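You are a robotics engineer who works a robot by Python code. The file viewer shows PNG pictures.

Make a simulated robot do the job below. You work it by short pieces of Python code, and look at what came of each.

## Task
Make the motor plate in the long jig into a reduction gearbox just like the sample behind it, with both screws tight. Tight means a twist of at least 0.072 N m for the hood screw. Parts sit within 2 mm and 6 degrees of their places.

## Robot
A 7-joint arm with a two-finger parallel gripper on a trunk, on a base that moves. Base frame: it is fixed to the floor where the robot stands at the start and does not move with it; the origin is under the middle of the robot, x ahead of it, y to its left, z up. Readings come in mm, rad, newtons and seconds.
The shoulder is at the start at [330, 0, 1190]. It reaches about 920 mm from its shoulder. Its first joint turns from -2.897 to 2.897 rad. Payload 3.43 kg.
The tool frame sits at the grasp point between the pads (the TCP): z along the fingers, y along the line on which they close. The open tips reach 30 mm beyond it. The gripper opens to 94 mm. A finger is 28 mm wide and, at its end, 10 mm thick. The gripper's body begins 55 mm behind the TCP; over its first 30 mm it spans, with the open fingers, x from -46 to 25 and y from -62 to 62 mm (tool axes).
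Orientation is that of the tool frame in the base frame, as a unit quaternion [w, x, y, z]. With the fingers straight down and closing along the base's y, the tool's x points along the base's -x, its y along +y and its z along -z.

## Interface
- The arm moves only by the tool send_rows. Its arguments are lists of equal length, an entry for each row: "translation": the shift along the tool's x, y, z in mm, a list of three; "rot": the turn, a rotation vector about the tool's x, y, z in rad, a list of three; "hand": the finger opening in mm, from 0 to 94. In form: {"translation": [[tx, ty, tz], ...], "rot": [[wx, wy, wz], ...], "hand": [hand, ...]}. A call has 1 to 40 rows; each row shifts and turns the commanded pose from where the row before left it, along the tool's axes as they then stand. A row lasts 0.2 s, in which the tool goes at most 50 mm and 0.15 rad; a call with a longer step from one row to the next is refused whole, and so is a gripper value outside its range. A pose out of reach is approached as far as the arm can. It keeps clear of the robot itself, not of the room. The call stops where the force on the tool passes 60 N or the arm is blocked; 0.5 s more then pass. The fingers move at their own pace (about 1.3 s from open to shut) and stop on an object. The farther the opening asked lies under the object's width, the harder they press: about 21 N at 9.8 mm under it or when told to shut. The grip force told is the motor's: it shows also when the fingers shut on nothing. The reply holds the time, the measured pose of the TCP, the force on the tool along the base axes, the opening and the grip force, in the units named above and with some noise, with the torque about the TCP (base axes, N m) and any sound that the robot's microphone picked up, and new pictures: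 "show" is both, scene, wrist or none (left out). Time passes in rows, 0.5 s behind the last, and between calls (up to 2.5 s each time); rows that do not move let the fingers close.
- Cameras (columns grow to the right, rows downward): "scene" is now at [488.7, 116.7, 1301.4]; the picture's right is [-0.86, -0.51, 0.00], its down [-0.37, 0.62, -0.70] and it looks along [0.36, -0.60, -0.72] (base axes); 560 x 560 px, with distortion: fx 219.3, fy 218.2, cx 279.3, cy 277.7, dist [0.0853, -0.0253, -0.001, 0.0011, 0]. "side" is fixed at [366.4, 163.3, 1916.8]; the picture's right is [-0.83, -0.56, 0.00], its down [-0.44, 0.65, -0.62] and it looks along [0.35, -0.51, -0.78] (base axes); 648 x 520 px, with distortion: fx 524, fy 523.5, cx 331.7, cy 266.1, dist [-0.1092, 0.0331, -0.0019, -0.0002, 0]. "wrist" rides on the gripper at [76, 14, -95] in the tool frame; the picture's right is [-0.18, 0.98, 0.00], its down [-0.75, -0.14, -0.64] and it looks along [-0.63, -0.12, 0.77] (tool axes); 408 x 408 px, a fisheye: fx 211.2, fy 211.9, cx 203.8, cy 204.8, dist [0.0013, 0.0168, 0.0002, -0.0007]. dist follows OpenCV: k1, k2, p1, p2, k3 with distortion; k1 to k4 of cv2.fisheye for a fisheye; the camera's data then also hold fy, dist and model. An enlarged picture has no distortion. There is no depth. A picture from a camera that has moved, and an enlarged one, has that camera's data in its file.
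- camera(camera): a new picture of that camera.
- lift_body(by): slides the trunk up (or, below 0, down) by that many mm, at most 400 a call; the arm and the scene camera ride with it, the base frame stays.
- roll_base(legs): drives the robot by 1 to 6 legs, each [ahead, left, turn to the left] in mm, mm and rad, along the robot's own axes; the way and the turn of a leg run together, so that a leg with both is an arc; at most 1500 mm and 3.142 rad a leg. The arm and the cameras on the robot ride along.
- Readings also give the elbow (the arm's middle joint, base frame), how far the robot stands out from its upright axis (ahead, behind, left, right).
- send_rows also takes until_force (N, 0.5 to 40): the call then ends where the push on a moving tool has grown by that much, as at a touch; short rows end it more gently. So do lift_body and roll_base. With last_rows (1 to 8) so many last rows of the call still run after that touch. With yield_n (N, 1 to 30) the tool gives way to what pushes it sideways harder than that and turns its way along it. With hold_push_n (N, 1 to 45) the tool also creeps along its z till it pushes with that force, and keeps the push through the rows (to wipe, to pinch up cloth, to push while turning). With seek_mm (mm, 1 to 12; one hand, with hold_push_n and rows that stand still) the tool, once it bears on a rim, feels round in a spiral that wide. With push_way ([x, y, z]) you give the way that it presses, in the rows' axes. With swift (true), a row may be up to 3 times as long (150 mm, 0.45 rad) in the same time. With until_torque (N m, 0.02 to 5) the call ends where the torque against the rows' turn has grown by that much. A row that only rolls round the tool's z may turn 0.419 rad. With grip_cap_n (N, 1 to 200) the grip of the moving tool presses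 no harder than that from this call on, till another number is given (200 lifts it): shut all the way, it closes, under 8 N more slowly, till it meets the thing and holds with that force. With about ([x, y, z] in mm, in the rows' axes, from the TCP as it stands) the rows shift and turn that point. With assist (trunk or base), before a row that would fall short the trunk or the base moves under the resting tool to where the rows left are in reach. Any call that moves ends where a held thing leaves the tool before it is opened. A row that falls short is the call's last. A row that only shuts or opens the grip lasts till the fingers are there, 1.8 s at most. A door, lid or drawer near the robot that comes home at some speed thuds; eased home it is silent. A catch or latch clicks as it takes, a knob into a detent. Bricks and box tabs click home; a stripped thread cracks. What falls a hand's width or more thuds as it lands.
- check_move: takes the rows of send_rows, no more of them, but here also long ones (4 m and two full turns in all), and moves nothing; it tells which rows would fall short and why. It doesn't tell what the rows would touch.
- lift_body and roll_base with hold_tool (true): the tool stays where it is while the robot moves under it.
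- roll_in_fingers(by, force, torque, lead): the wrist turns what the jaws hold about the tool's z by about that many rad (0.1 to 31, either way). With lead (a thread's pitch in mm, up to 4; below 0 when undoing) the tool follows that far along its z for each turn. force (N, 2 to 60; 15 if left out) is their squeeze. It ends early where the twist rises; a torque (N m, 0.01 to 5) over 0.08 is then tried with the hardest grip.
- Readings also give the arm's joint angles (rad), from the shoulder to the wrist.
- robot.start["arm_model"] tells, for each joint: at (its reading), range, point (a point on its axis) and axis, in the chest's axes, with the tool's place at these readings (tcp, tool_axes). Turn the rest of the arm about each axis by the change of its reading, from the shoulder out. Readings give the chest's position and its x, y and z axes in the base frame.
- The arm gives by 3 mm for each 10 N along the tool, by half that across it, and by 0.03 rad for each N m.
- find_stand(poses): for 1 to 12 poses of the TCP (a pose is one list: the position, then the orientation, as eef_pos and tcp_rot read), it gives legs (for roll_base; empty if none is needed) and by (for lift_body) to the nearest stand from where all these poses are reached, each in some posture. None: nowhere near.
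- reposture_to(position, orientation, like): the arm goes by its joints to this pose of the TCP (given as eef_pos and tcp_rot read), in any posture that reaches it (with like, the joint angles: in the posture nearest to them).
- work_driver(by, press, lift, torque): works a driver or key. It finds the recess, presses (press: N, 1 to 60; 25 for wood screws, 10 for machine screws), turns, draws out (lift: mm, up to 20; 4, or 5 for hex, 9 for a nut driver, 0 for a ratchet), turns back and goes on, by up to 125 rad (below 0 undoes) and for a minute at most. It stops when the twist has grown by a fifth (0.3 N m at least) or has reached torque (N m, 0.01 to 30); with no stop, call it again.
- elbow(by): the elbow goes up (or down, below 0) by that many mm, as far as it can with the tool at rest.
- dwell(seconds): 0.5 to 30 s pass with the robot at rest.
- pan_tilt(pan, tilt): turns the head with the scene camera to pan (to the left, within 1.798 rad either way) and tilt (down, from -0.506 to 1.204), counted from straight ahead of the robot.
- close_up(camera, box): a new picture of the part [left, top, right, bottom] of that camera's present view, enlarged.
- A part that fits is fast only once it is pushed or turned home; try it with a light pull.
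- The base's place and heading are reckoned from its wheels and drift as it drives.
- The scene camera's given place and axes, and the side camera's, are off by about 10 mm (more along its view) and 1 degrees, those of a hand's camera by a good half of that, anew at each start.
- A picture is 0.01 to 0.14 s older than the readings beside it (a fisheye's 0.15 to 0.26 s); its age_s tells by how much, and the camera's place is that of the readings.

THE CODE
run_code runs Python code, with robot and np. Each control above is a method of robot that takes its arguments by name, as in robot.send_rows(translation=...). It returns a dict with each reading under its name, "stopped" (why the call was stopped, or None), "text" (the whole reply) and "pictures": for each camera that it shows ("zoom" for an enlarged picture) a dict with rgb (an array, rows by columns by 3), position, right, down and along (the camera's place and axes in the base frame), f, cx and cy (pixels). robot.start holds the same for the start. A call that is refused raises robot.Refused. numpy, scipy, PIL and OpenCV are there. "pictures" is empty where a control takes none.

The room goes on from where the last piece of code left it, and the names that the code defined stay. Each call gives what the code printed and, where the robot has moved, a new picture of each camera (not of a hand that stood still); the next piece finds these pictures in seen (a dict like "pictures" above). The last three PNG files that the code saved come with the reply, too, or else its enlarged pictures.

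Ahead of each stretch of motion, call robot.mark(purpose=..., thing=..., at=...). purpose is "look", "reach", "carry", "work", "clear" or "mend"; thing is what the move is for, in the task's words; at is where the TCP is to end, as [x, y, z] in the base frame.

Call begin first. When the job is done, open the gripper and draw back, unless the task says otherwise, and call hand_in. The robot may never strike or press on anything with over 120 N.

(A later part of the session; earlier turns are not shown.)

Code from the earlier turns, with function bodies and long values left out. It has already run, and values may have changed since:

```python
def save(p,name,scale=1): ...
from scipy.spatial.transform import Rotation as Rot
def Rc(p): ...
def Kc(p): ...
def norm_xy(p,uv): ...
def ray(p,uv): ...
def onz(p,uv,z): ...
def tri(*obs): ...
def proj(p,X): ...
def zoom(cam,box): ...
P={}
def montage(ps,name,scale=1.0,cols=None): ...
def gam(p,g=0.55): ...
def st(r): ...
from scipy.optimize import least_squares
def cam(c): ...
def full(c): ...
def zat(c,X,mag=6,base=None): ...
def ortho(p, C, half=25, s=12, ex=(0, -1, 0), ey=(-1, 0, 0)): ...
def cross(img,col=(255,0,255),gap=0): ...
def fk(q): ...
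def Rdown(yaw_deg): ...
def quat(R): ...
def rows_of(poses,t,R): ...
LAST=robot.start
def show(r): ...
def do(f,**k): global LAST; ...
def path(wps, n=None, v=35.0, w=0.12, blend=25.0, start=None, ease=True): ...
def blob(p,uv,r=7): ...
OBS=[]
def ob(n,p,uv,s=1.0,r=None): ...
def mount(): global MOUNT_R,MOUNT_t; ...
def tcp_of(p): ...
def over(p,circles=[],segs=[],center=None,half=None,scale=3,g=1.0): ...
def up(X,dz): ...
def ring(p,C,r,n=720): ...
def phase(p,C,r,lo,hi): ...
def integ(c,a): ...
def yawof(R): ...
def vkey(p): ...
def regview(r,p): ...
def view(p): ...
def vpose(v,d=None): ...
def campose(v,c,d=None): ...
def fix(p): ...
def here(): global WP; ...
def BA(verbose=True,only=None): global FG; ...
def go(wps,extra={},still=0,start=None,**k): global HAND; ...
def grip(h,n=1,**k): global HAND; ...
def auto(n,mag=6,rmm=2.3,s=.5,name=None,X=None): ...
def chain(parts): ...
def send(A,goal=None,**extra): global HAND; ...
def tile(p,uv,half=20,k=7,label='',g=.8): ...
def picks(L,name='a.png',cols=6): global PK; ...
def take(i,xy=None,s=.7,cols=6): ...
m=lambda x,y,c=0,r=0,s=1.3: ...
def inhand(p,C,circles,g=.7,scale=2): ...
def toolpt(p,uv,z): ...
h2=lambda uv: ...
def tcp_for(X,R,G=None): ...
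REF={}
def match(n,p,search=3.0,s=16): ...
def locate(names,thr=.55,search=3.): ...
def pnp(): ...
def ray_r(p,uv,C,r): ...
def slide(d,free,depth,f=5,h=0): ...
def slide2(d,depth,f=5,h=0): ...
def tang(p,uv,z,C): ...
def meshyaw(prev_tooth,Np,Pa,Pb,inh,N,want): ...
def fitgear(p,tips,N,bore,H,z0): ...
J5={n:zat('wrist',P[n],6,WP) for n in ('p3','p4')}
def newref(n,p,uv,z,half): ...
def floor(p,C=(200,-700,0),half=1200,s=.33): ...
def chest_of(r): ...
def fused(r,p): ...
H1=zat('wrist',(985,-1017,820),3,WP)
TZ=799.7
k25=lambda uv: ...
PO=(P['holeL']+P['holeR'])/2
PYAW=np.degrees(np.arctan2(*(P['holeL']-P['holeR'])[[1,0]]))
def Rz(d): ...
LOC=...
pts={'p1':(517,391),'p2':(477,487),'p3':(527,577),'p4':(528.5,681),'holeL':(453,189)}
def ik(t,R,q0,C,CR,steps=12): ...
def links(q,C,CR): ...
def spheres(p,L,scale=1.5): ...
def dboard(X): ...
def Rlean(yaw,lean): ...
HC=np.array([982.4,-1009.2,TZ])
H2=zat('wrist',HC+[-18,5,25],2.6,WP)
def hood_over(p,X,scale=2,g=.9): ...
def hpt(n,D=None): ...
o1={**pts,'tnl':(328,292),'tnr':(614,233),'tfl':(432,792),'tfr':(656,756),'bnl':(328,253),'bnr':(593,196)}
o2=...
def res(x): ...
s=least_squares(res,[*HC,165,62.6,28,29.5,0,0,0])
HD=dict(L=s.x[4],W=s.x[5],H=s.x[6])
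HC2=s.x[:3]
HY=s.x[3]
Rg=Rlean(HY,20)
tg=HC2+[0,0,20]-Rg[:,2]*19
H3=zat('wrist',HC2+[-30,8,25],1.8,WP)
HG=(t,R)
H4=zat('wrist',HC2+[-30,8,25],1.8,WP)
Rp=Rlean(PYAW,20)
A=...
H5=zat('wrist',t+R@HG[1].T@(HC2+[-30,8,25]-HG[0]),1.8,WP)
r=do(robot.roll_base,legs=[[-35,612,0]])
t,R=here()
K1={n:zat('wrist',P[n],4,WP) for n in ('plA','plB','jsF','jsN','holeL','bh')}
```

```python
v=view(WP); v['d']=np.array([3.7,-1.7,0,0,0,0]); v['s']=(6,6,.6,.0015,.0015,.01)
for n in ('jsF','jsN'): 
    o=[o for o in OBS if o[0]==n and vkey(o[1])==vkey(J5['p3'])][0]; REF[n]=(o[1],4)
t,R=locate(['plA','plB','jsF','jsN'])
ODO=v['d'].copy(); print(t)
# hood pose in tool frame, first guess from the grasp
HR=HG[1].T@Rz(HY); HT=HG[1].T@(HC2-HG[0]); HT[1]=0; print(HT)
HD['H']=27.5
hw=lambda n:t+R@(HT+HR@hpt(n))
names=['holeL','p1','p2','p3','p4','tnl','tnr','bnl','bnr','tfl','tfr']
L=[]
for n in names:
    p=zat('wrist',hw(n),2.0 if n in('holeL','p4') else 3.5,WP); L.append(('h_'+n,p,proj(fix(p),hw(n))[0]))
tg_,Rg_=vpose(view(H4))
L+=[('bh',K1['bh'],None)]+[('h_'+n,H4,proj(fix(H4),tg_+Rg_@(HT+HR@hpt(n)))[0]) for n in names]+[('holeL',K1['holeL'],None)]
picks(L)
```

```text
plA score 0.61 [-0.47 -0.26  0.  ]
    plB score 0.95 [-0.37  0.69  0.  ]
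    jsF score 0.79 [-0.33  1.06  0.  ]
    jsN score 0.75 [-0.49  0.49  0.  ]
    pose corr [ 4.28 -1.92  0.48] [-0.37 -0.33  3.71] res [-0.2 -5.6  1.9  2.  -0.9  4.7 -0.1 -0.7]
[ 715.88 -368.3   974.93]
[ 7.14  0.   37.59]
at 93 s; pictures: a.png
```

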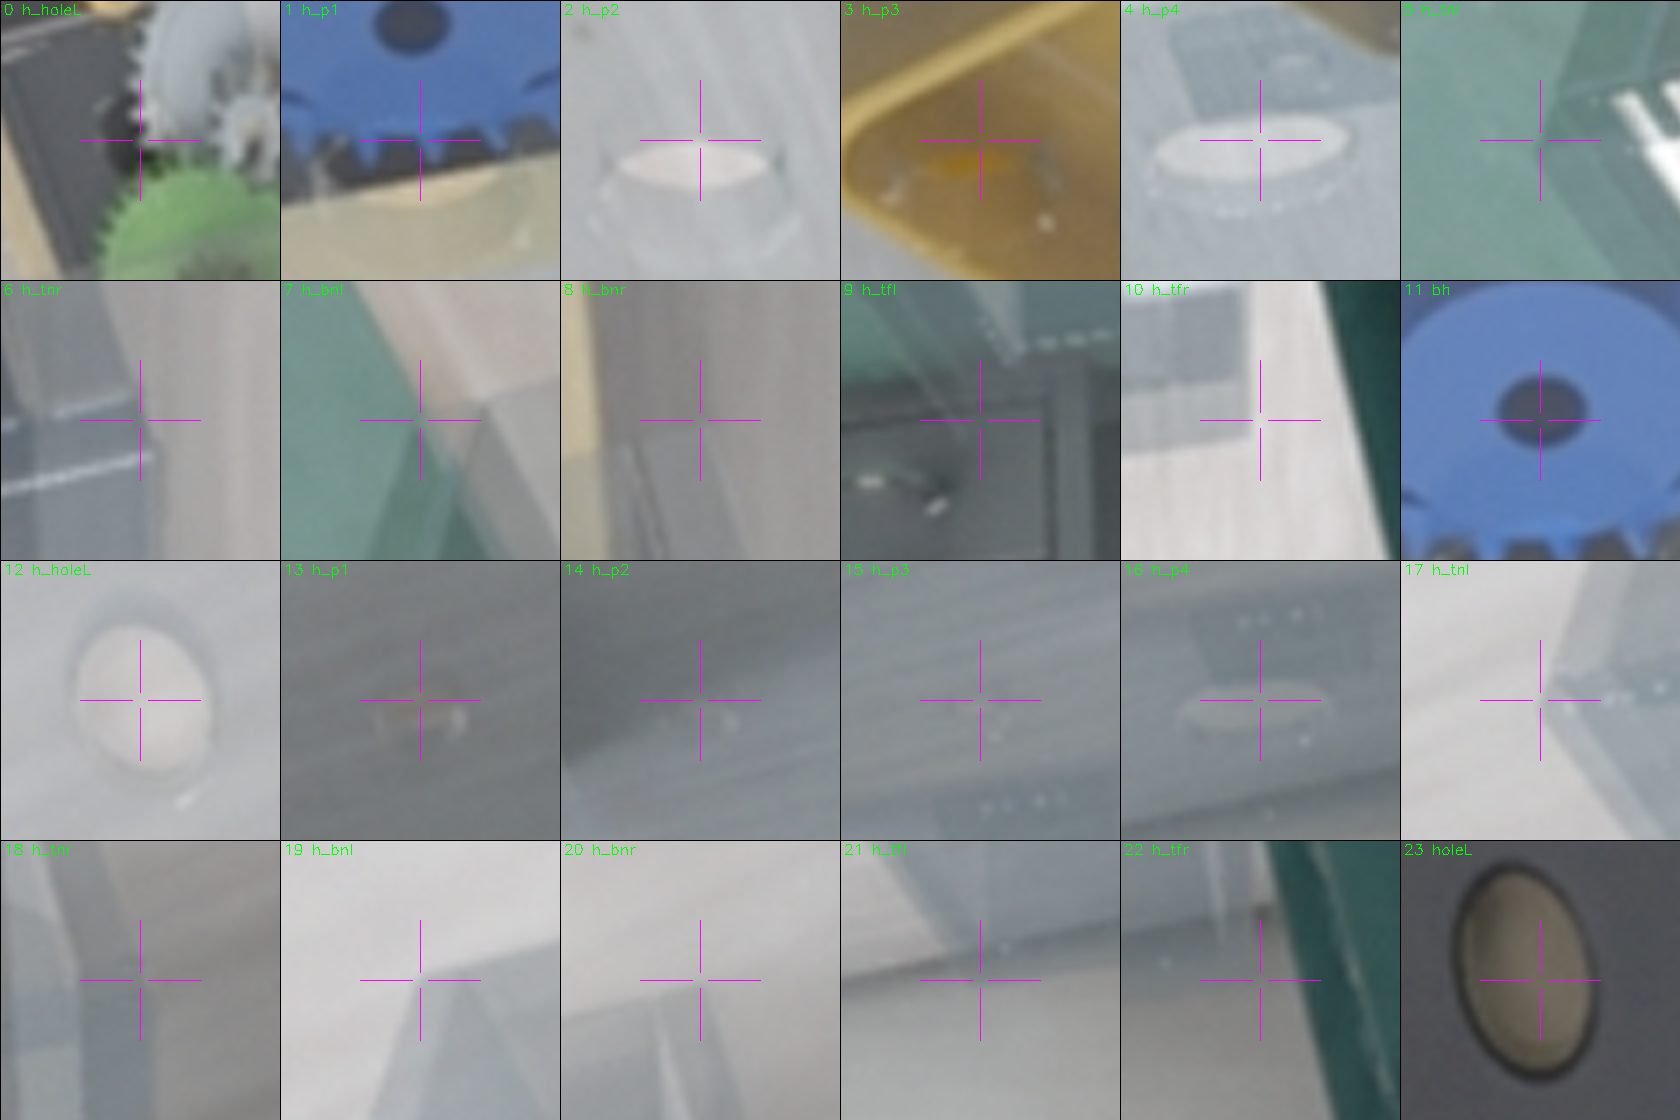

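```python
HD['H']=28.2
PIV=v['t'].copy(); ODOt=np.array([4.4,-1.9,0]); ODOR=Rz(np.degrees(.003))
_fused0=fused
def fused(r,p):
    t,R=_fused0(r,p); return ODOR@(t-PIV)+PIV+ODOt,ODOR@R
def hood_tcp(O,yaw):
    R=Rz(yaw)@HR.T; return np.array(O)-R@HT,R
def hood_now():
    t,R=here(); O=t+R@HT; Rh=R@HR
    print('hood in plate frame',Rz(PYAW).T@(O-PO),'rot mrad',Rot.from_matrix(Rz(PYAW).T@Rh).as_rotvec()*1000); return O,Rh
hood_now()
g1=hood_tcp(up(PO,45),PYAW); g2=hood_tcp(up(PO,15),PYAW)
r=go([(*g1,44),(*g2,44)],v=12,still=2,blend=15)
t,R=locate(['plA','plB','jsF','jsN']); O,Rh=hood_now()
K2=zat('wrist',PO+[3,35,20],1.7,WP); save(over(K2,scale=3,g=.8),'b.png')
picks([(n,zat('wrist',P[n],3,WP),None) for n in ('holeL','bh','pinion','plA','plB','p1')])
```

```text
hood in plate frame [-8.23 -3.87 87.59] rot mrad [ 1.19  3.77 -1.15]
t 95.9 pos [ 708.4 -359.   902.1] yaw 84.5 z [ -35. -343. -939.] F [1.1, -0.3, 0.6] T [0.02, 0.0, 0.02] open 56.1 grip 21.2 stopped None
    mean force [-0.31, -0.22, -0.44]
    joints allow a turn about the tool's z of [3.665, -3.142]
   fused [ 712.55 -360.82  902.43] yaw 84.61 z [ -32. -343. -939.]  err to goal [-0.2  -0.96  0.06]
    plA score 0.86 [-0.17  0.52  0.  ]
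    plB score 0.91 [-0.6   0.18  0.  ]
    jsF score 0.78 [0.15 0.26 0.  ]
    jsN score 0.54 [-0.16 -0.18  0.  ]
    pose corr [-0.03 -0.41 -0.38] [-0.53 -0.29 -2.92] res [ 0.2  0.7  0.6 -2.  -0.8  0.5]
hood in plate frame [-1.52  0.15 14.71] rot mrad [ 0.65  3.61 -4.04]
at 96 s; pictures: scene, wrist, side, b.png, a.png
```

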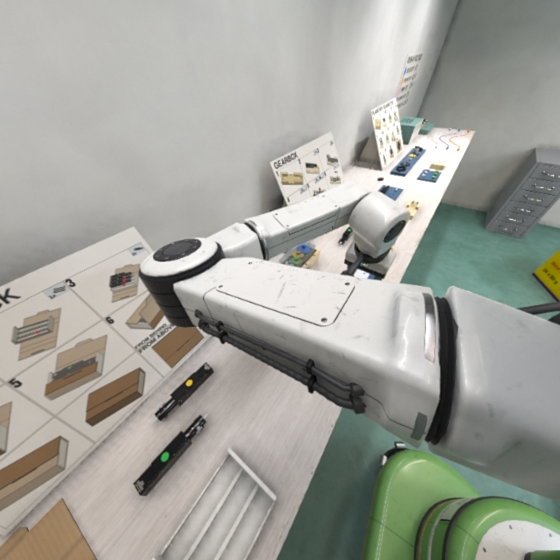

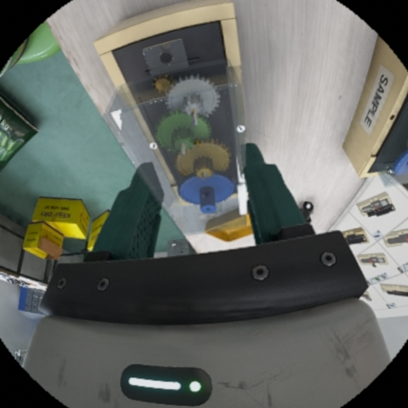

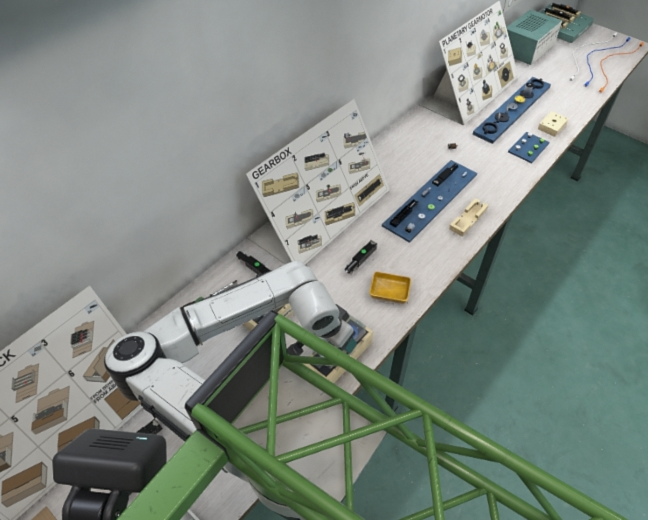

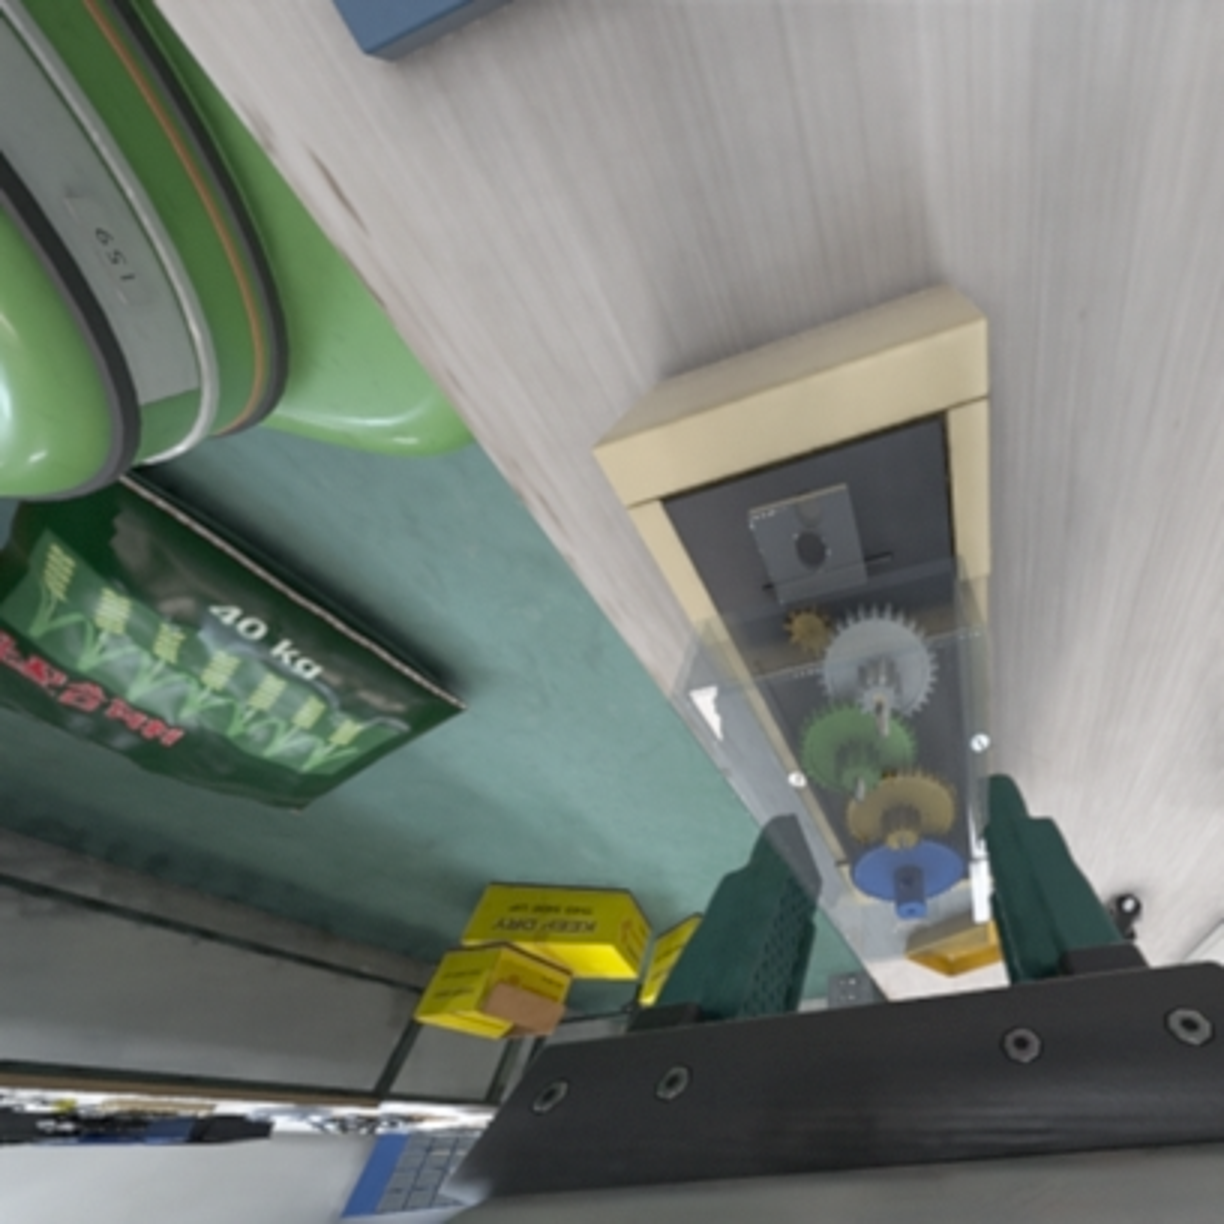

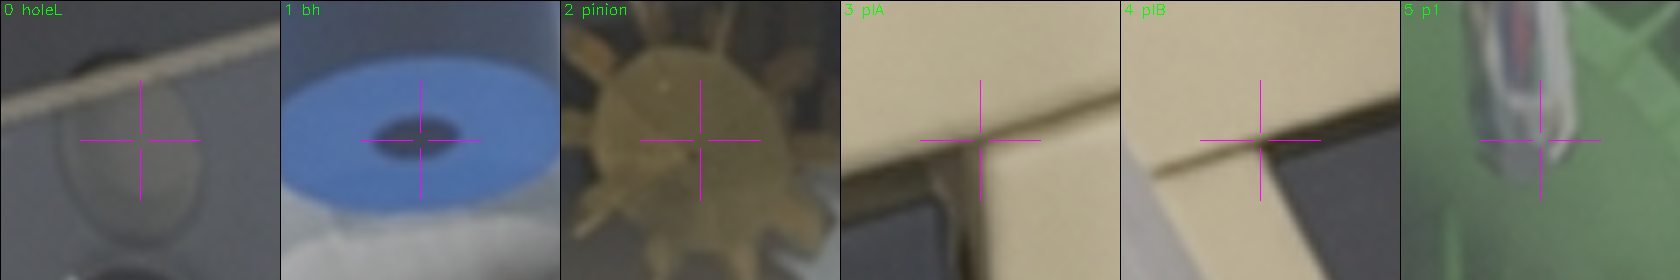

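```python
t,R=here(); d=Rz(PYAW)@[1.2,0.05,0]; R2=Rz(.28)@R
A=chain([([(t+d+[0,0,-1.5],R2,44)],dict(n=2,ease=False)),([(t+d+[0,0,-16.5],R2,44)],dict(n=9,ease=False))])
r=send(A,until_force=5)
t,R=locate(['plA','plB','jsF']); O,Rh=hood_now()
montage([gam(zat('wrist',up(P['holeL'],0),4,WP),.7),gam(zat('wrist',P['p2'],4,WP),.7),gam(zat('wrist',P['bh'],6,WP),.7)],'a.png',1.5)
```

```text
t 98.8 pos [ 708.3 -356.   888.4] yaw 84.9 z [ -30. -340. -940.] F [0.0, -0.3, 0.2] T [-0.07, -0.04, 0.01] open 56.1 grip 20.7 stopped stopped in row 11: the force on the tool changed by as much as was asked; the commanded pose now lies on the row's line, as far along as the tool got
    joints allow a turn about the tool's z of [3.84, -3.142]
    stopped in row 11 the force on the tool changed by as much as was asked; the commanded pose now lies on the row's line, as far along as the tool got
   fused [ 712.67 -359.17  888.39] yaw 85.05 z [ -28. -340. -940.] 
    plA score 0.90 [-0.56  0.58  0.  ]
    plB score 0.94 [-0.89  0.25  0.  ]
    jsF score 0.25 [-2.6  -0.94  0.  ]
    pose corr [ 0.44 -0.48 -0.33] [-0.26 -0.45 -1.91] res [ 0.2  1.4  0.  -1.8]
hood in plate frame [ 0.24 -0.4   0.7 ] rot mrad [-0.63  0.17  5.09]
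at 99 s; pictures: scene, wrist, side, a.png
```

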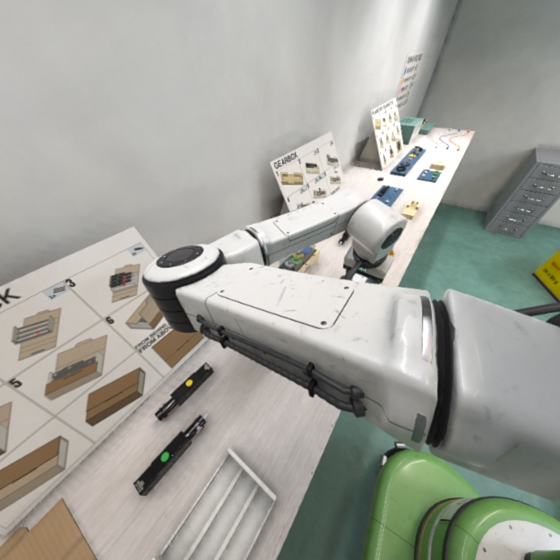

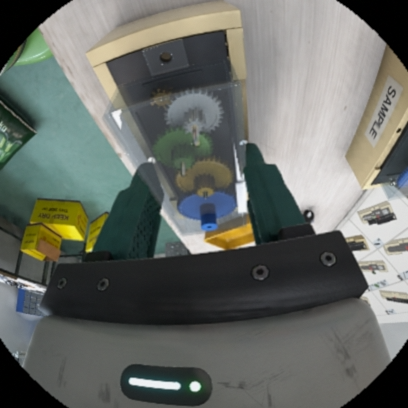

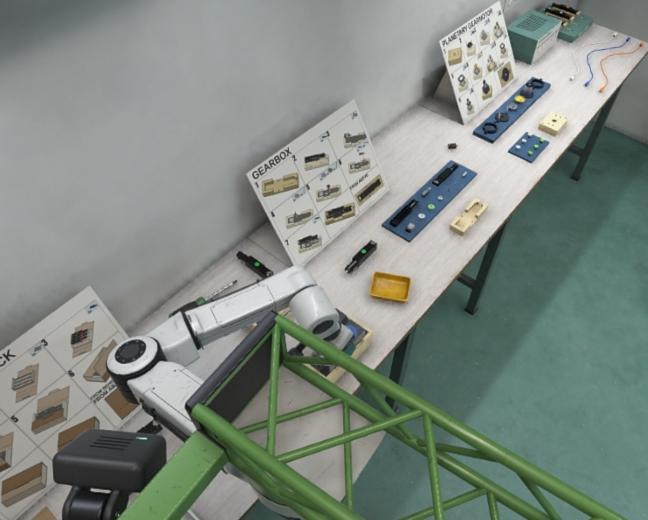

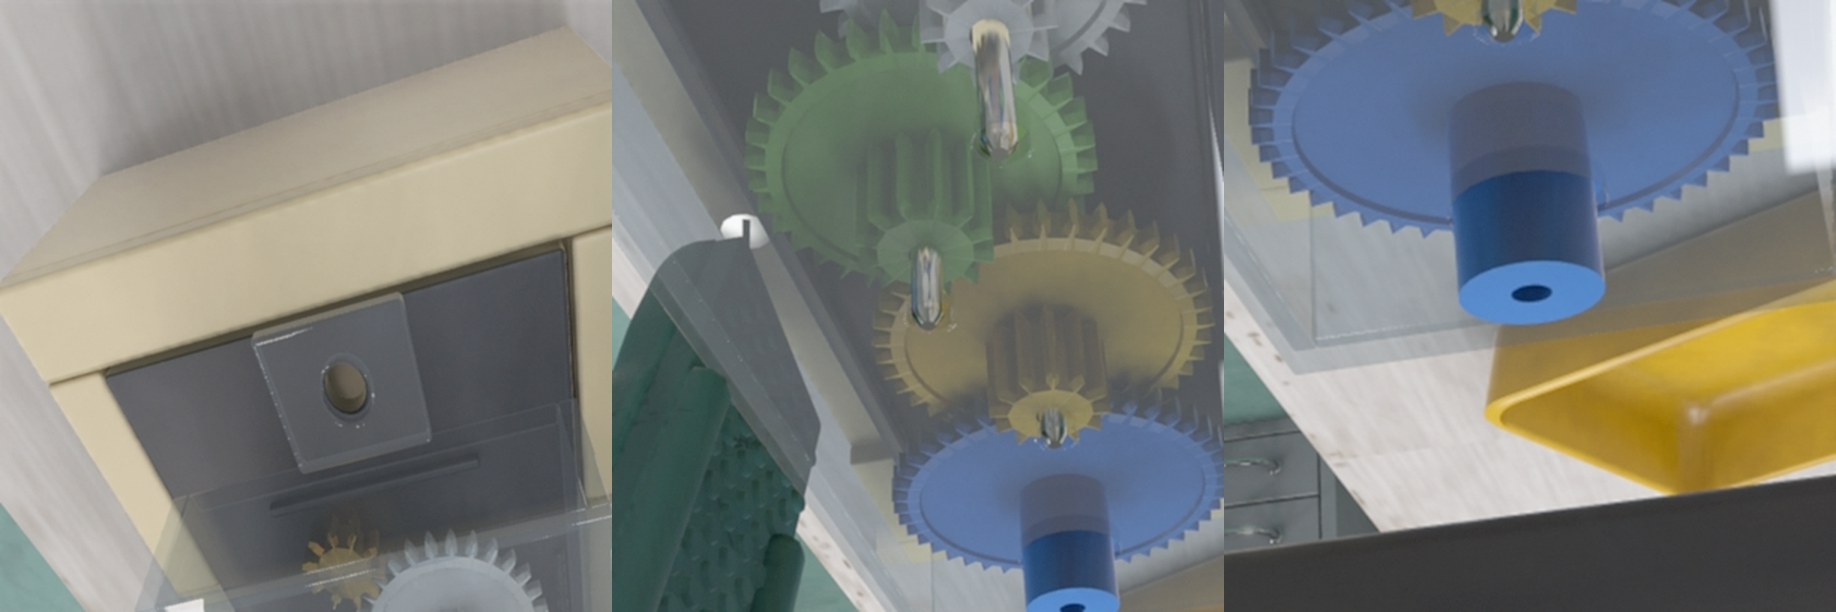

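```python
ODOR=Rz(np.degrees(.001)); ODOt=np.array([4.6,-2.3,-.3])
t,R=here()
Rs=Rdown(PYAW); MZ=807.4
gs=np.r_[P['scrA'][:2],MZ]-Rs@[9.5,0,30]
a=path([(up(t,55),R,70),((701,-250,935),Rs,22),(up(gs,45),Rs,22),(up(gs,8),Rs,22)],start=(t,R),v=22,blend=22)
ck=robot.check_move(**a)['text']; print(ck); assert 'every row' in ck
robot.mark(purpose='clear',thing='hood',at=list(map(float,up(t,55))))
r=grip(70)
robot.mark(purpose='reach',thing='first hood screw',at=list(map(float,gs)))
r=go([(up(t,55),R,70),((706,-320,945),Rlean(PYAW,13),70),((701,-250,935),Rs,22),(up(gs,45),Rs,22),(up(gs,8),Rs,22)],v=22,blend=22,still=2)
t,R=here()
SA=zat('wrist',P['scrA'],6,WP); SB=zat('wrist',P['scrB'],6,WP); SR=auto('red')
montage([over(SA,[(P['scrA'],4),(np.r_[P['scrA'][:2],MZ],4)],scale=2),over(SB,[(P['scrB'],4),(np.r_[P['scrB'][:2],MZ],4)],scale=2)],'a.png')
```

```text
every row is in reach
t 99.5 pos [ 708.6 -356.   888. ] yaw 84.9 z [ -30. -340. -940.] F [0.7, 0.5, 0.1] T [-0.01, 0.03, 0.04] open 69.9 grip 0.0 stopped None
    mean force [-0.23, 0.1, 0.8]
    joints allow a turn about the tool's z of [3.84, -3.142]
t 103.2 pos [ 694.6 -226.8  845.8] yaw 84.0 z [    1.    -4. -1000.] F [0.6, 0.0, 0.0] T [-0.01, -0.01, -0.03] open 21.6 grip 0.0 stopped None
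    mean force [0.56, -0.18, -0.09]
    joints allow a turn about the tool's z of [3.84, -2.793]
   fused [ 699.65 -229.87  846.27] yaw 84.18 z [    2.    -5. -1000.]  err to goal [-0.46  1.24  0.87]
red pred [171.68 231.95] found [173.03 228.79]
at 103 s; pictures: scene, wrist, side, a.png
```

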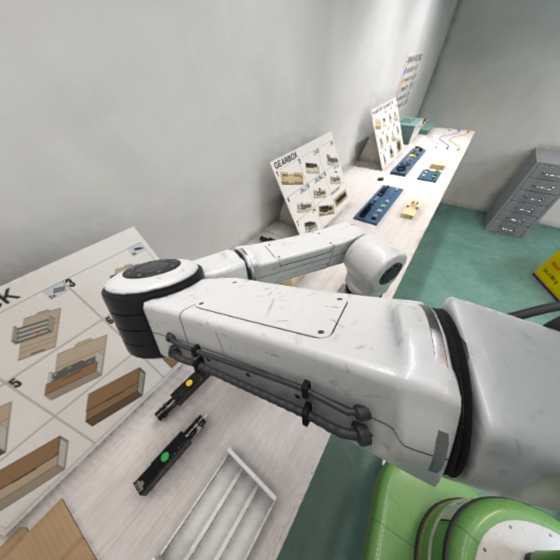

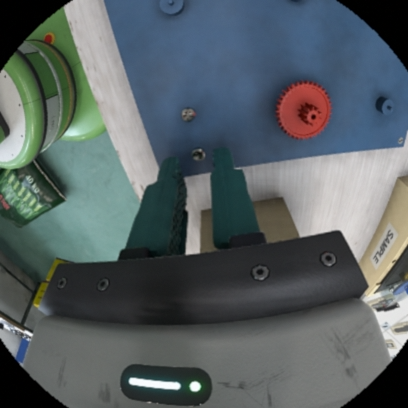

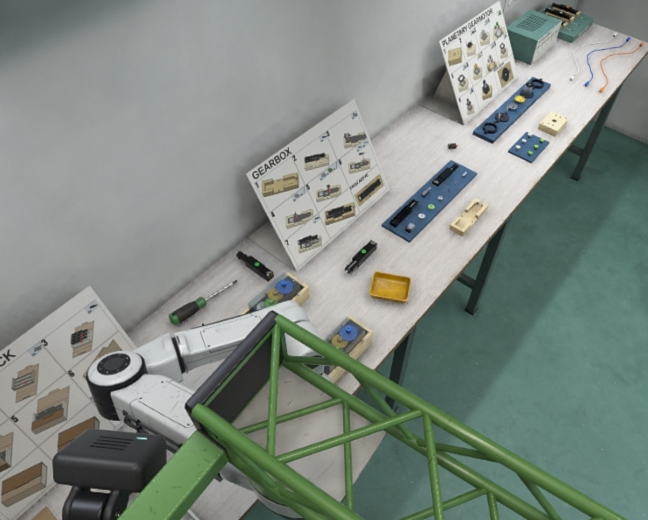

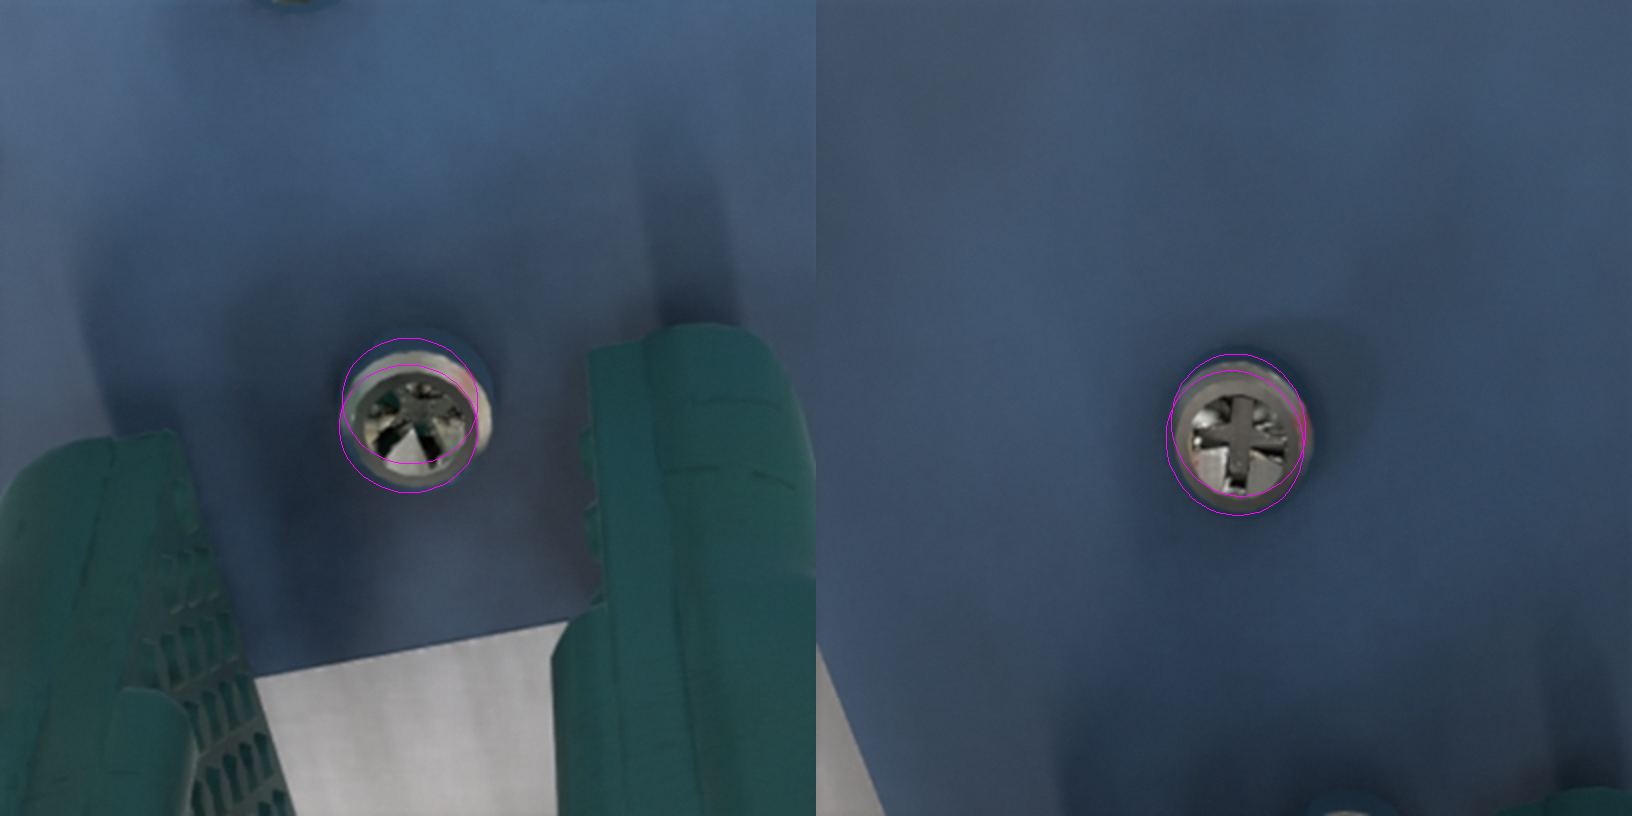

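```python
ob('scrA',SA,h2((415,430)),.7); ob('scrB',SB,h2((424,443)),.7)
t,R=pnp(); print(t,R.T@(P['scrA']-t))
gs=np.r_[P['scrA'][:2],MZ]-R@[9.5,0,30]
A=chain([([(up(gs,3),R,22)],dict(n=2,ease=False)),([(up(gs,-2.5),R,22)],dict(n=5,ease=False))])
r=send(A,gs,until_force=2.5)
t,R=here(); SA2=zat('wrist',P['scrA'],6,WP)
save(over(SA2,[(P['scrA'],3.7)],scale=2,g=.8),'a.png')
```

```text
pose corr [-0.38  0.03  0.2 ] [ 0.69 -0.75 -2.53] res [ 0.5  1.4 -0.4 -1.6 -0.3 -0.1]
[ 699.27 -229.84  846.48] [ 8.46  0.8  35.44]
t 105.0 pos [ 696.7 -229.   838.3] yaw 84.0 z [   -0.    -3. -1000.] F [-0.4, 0.3, 0.7] T [0.0, 0.0, 0.02] open 21.6 grip 0.2 stopped stopped in row 6: the force on the tool changed by as much as was asked; the commanded pose now lies on the row's line, as far along as the tool got
    joints allow a turn about the tool's z of [3.84, -2.967]
    stopped in row 6 the force on the tool changed by as much as was asked; the commanded pose now lies on the row's line, as far along as the tool got
   fused [ 701.12 -230.94  838.12] yaw 84.13 z [    0.    -4. -1000.] [1.15 0.04 0.68]
at 105 s; pictures: scene, wrist, side, a.png
```

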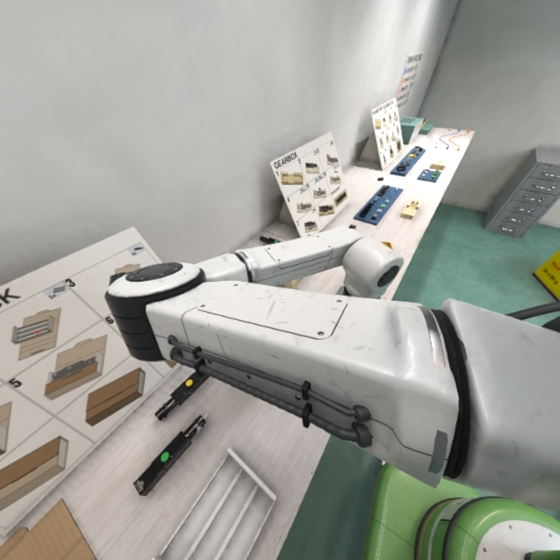

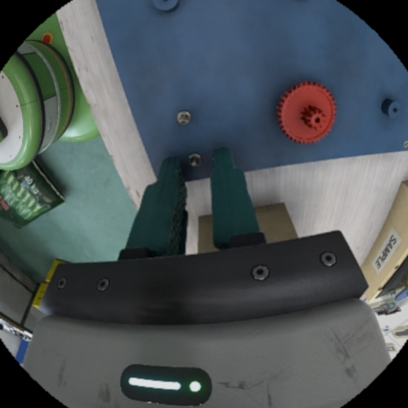

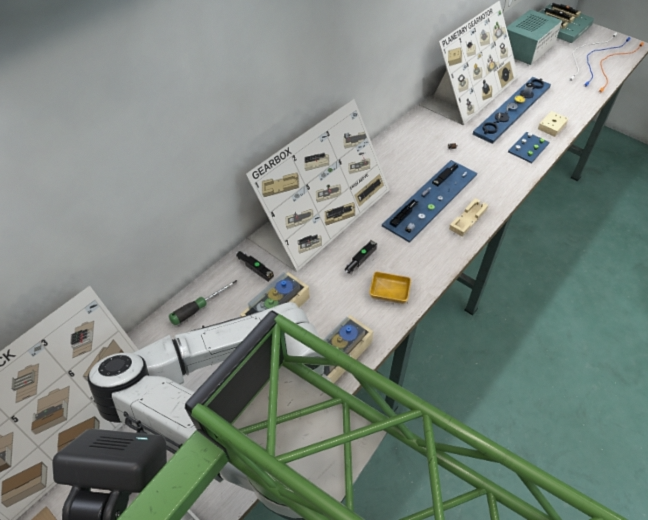

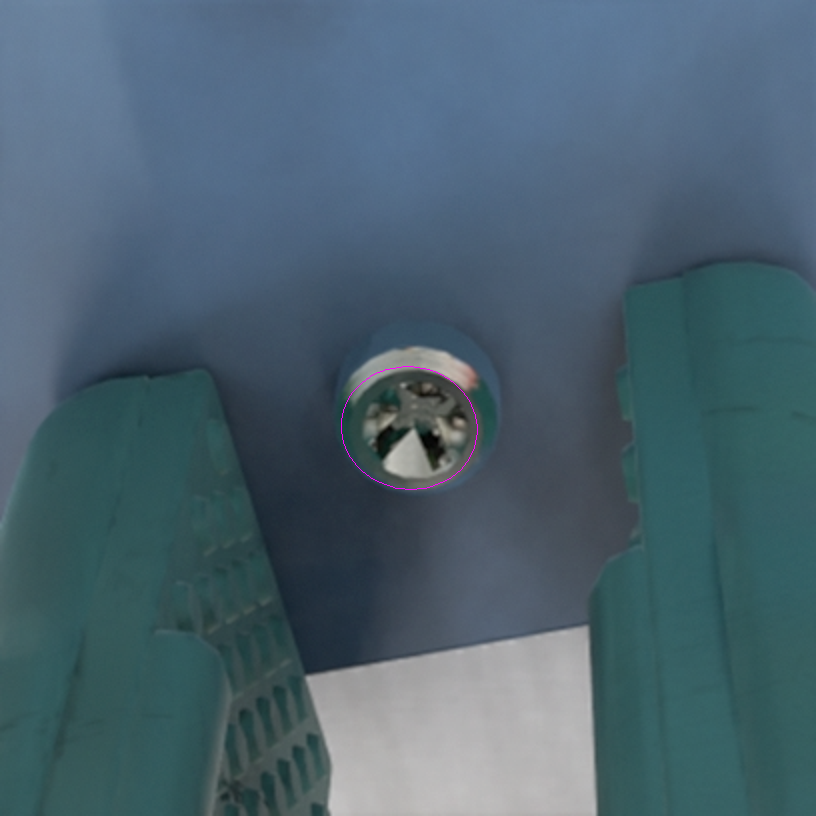

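```python
print(toolpt(SA2,h2((415,430)),26.2))
r=send(dict(translation=[[0,-.7,-.1],[0,0,0]],rot=[[0,0,0]]*2,hand=[22,0]))
t,R=here(); SA3=zat('wrist',t+R@[9.5,0,28],6,WP)
save(inhand(SA3,(9.5,0,26.2),[(0,3.6),(3.8,4.5)],g=.8),'a.png')
```

```text
[ 9.66 -0.64 26.2 ]
t 106.0 pos [ 696.3 -229.9  838.5] yaw 84.0 z [   -0.    -3. -1000.] F [0.0, -1.2, 0.2] T [0.03, 0.02, -0.01] open 7.6 grip 21.0 stopped None
    joints allow a turn about the tool's z of [3.84, -2.967]
   fused [ 700.35 -231.96  838.44] yaw 84.17 z [    1.    -4. -1000.]
at 106 s; pictures: scene, wrist, side, a.png
```

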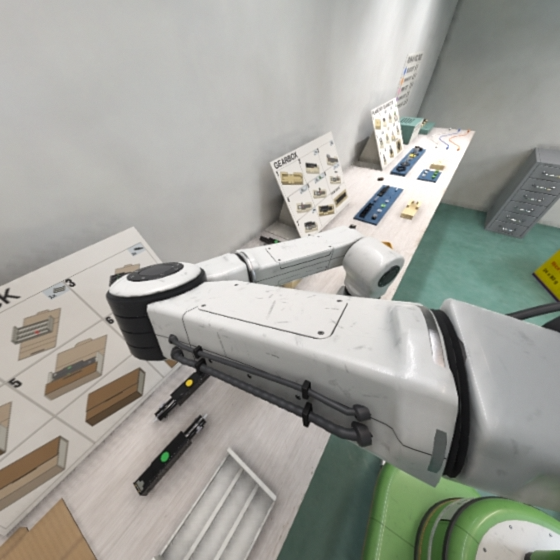

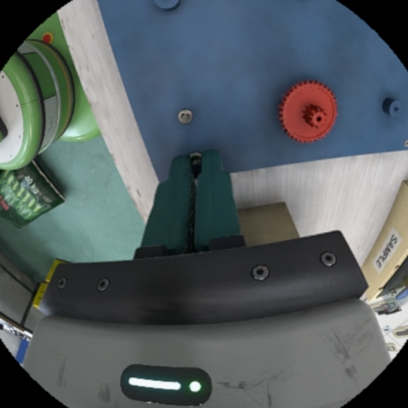

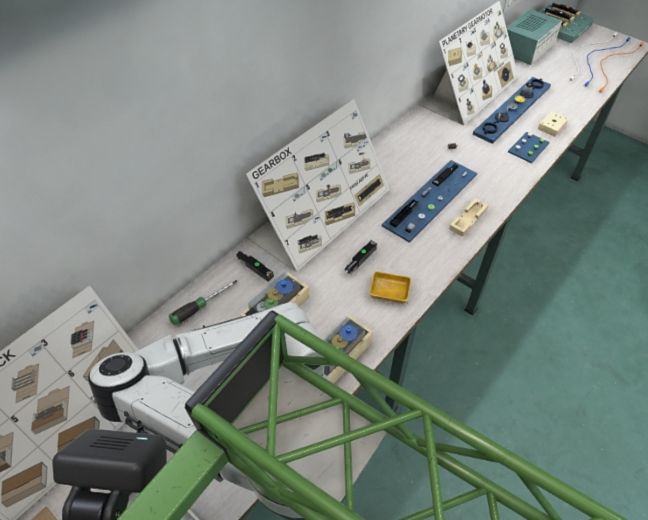

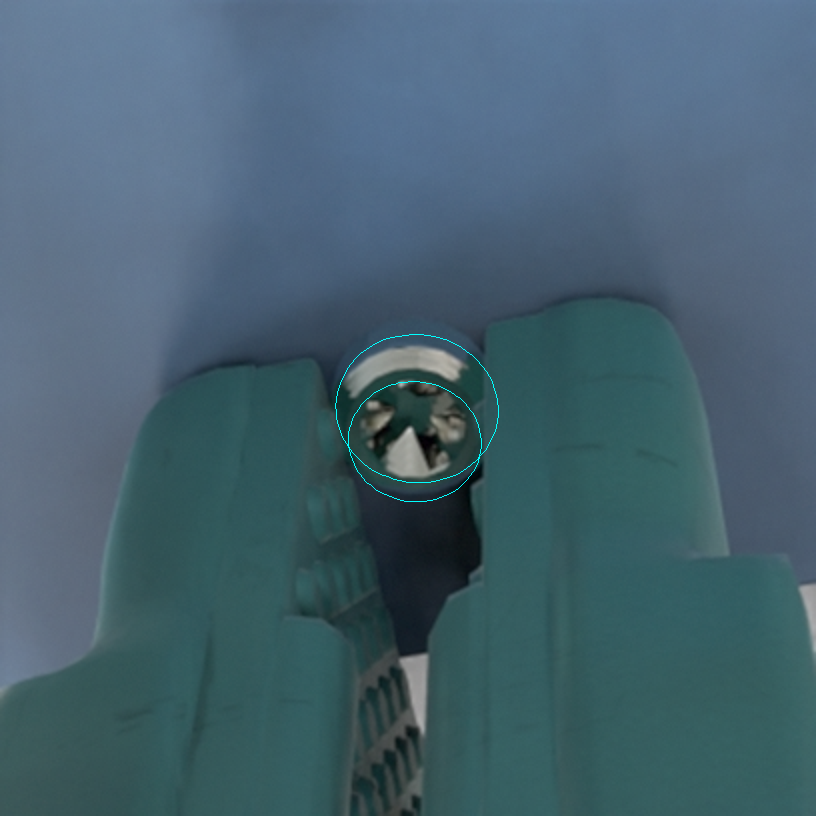

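```python
SH=toolpt(SA3,h2((413,429)),26.2); print(SH); SH[2]=30   # underside of head in tool frame
t,R=here(); Rs=Rdown(PYAW)
TAB=851.4
gR=np.r_[P['holeR'][:2],TAB]-Rs@SH
robot.mark(purpose='carry',thing='first hood screw',at=list(map(float,gR)))
A=chain([([(up(t,3),R,0)],dict(n=2,ease=False)),([(up(t,14),R,0)],dict(n=3,ease=False)),([(up(t,112),R,0),(np.r_[gR[:2]+[0,-2],950],Rs,0),(up(gR,45)+[0,-1,0],Rs,0)],dict(v=24,blend=28))])
for k in A: A[k]+=[[0,0,0] if k!='hand' else 0]*2
r=send(A)
t,R=locate(['jsF','jsN','plA','plB'])
SA4=zat('wrist',t+R@[9.5,0,28],6,WP); HRp=zat('wrist',P['holeR'],6,WP)
montage([inhand(SA4,(SH[0],SH[1],26.2),[(0,3.6),(3.8,4.5)],g=.8),over(HRp,[(up(P['holeR'],-.4),2.45)],scale=2,g=.7)],'a.png')
picks([(n,zat('wrist',P[n],5,WP),None) for n in ('plC','plD','bh','p3','p2','p1')],'b.png')
save(over(zat('wrist',P['p3'],2.2,WP),scale=2.0.__int__(),g=.8),'c.png')
```

```text
[10.32  0.08 26.2 ]
t 111.2 pos [ 701.  -444.7  923.7] yaw 84.6 z [   -3.     0. -1000.] F [-0.4, -0.1, -0.4] T [-0.01, -0.01, 0.03] open 7.7 grip 21.2 stopped None
    mean force [0.01, 0.13, -0.65]
    joints allow a turn about the tool's z of [3.316, -2.793]
   fused [ 705.25 -447.35  925.51] yaw 84.69 z [   -2.    -1. -1000.] 
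    jsF score 0.89 [0.48 0.5  0.  ]
    jsN score 0.76 [0.2  0.16 0.  ]
    plA score 0.00 None
    plB score 0.00 None
    pose corr [-0.42 -0.29 -0.26] [-0.24  0.25 -0.74] res [-0.2  1.4  0.  -1.4]
at 111 s; pictures: scene, wrist, side, a.png, b.png, c.png
```

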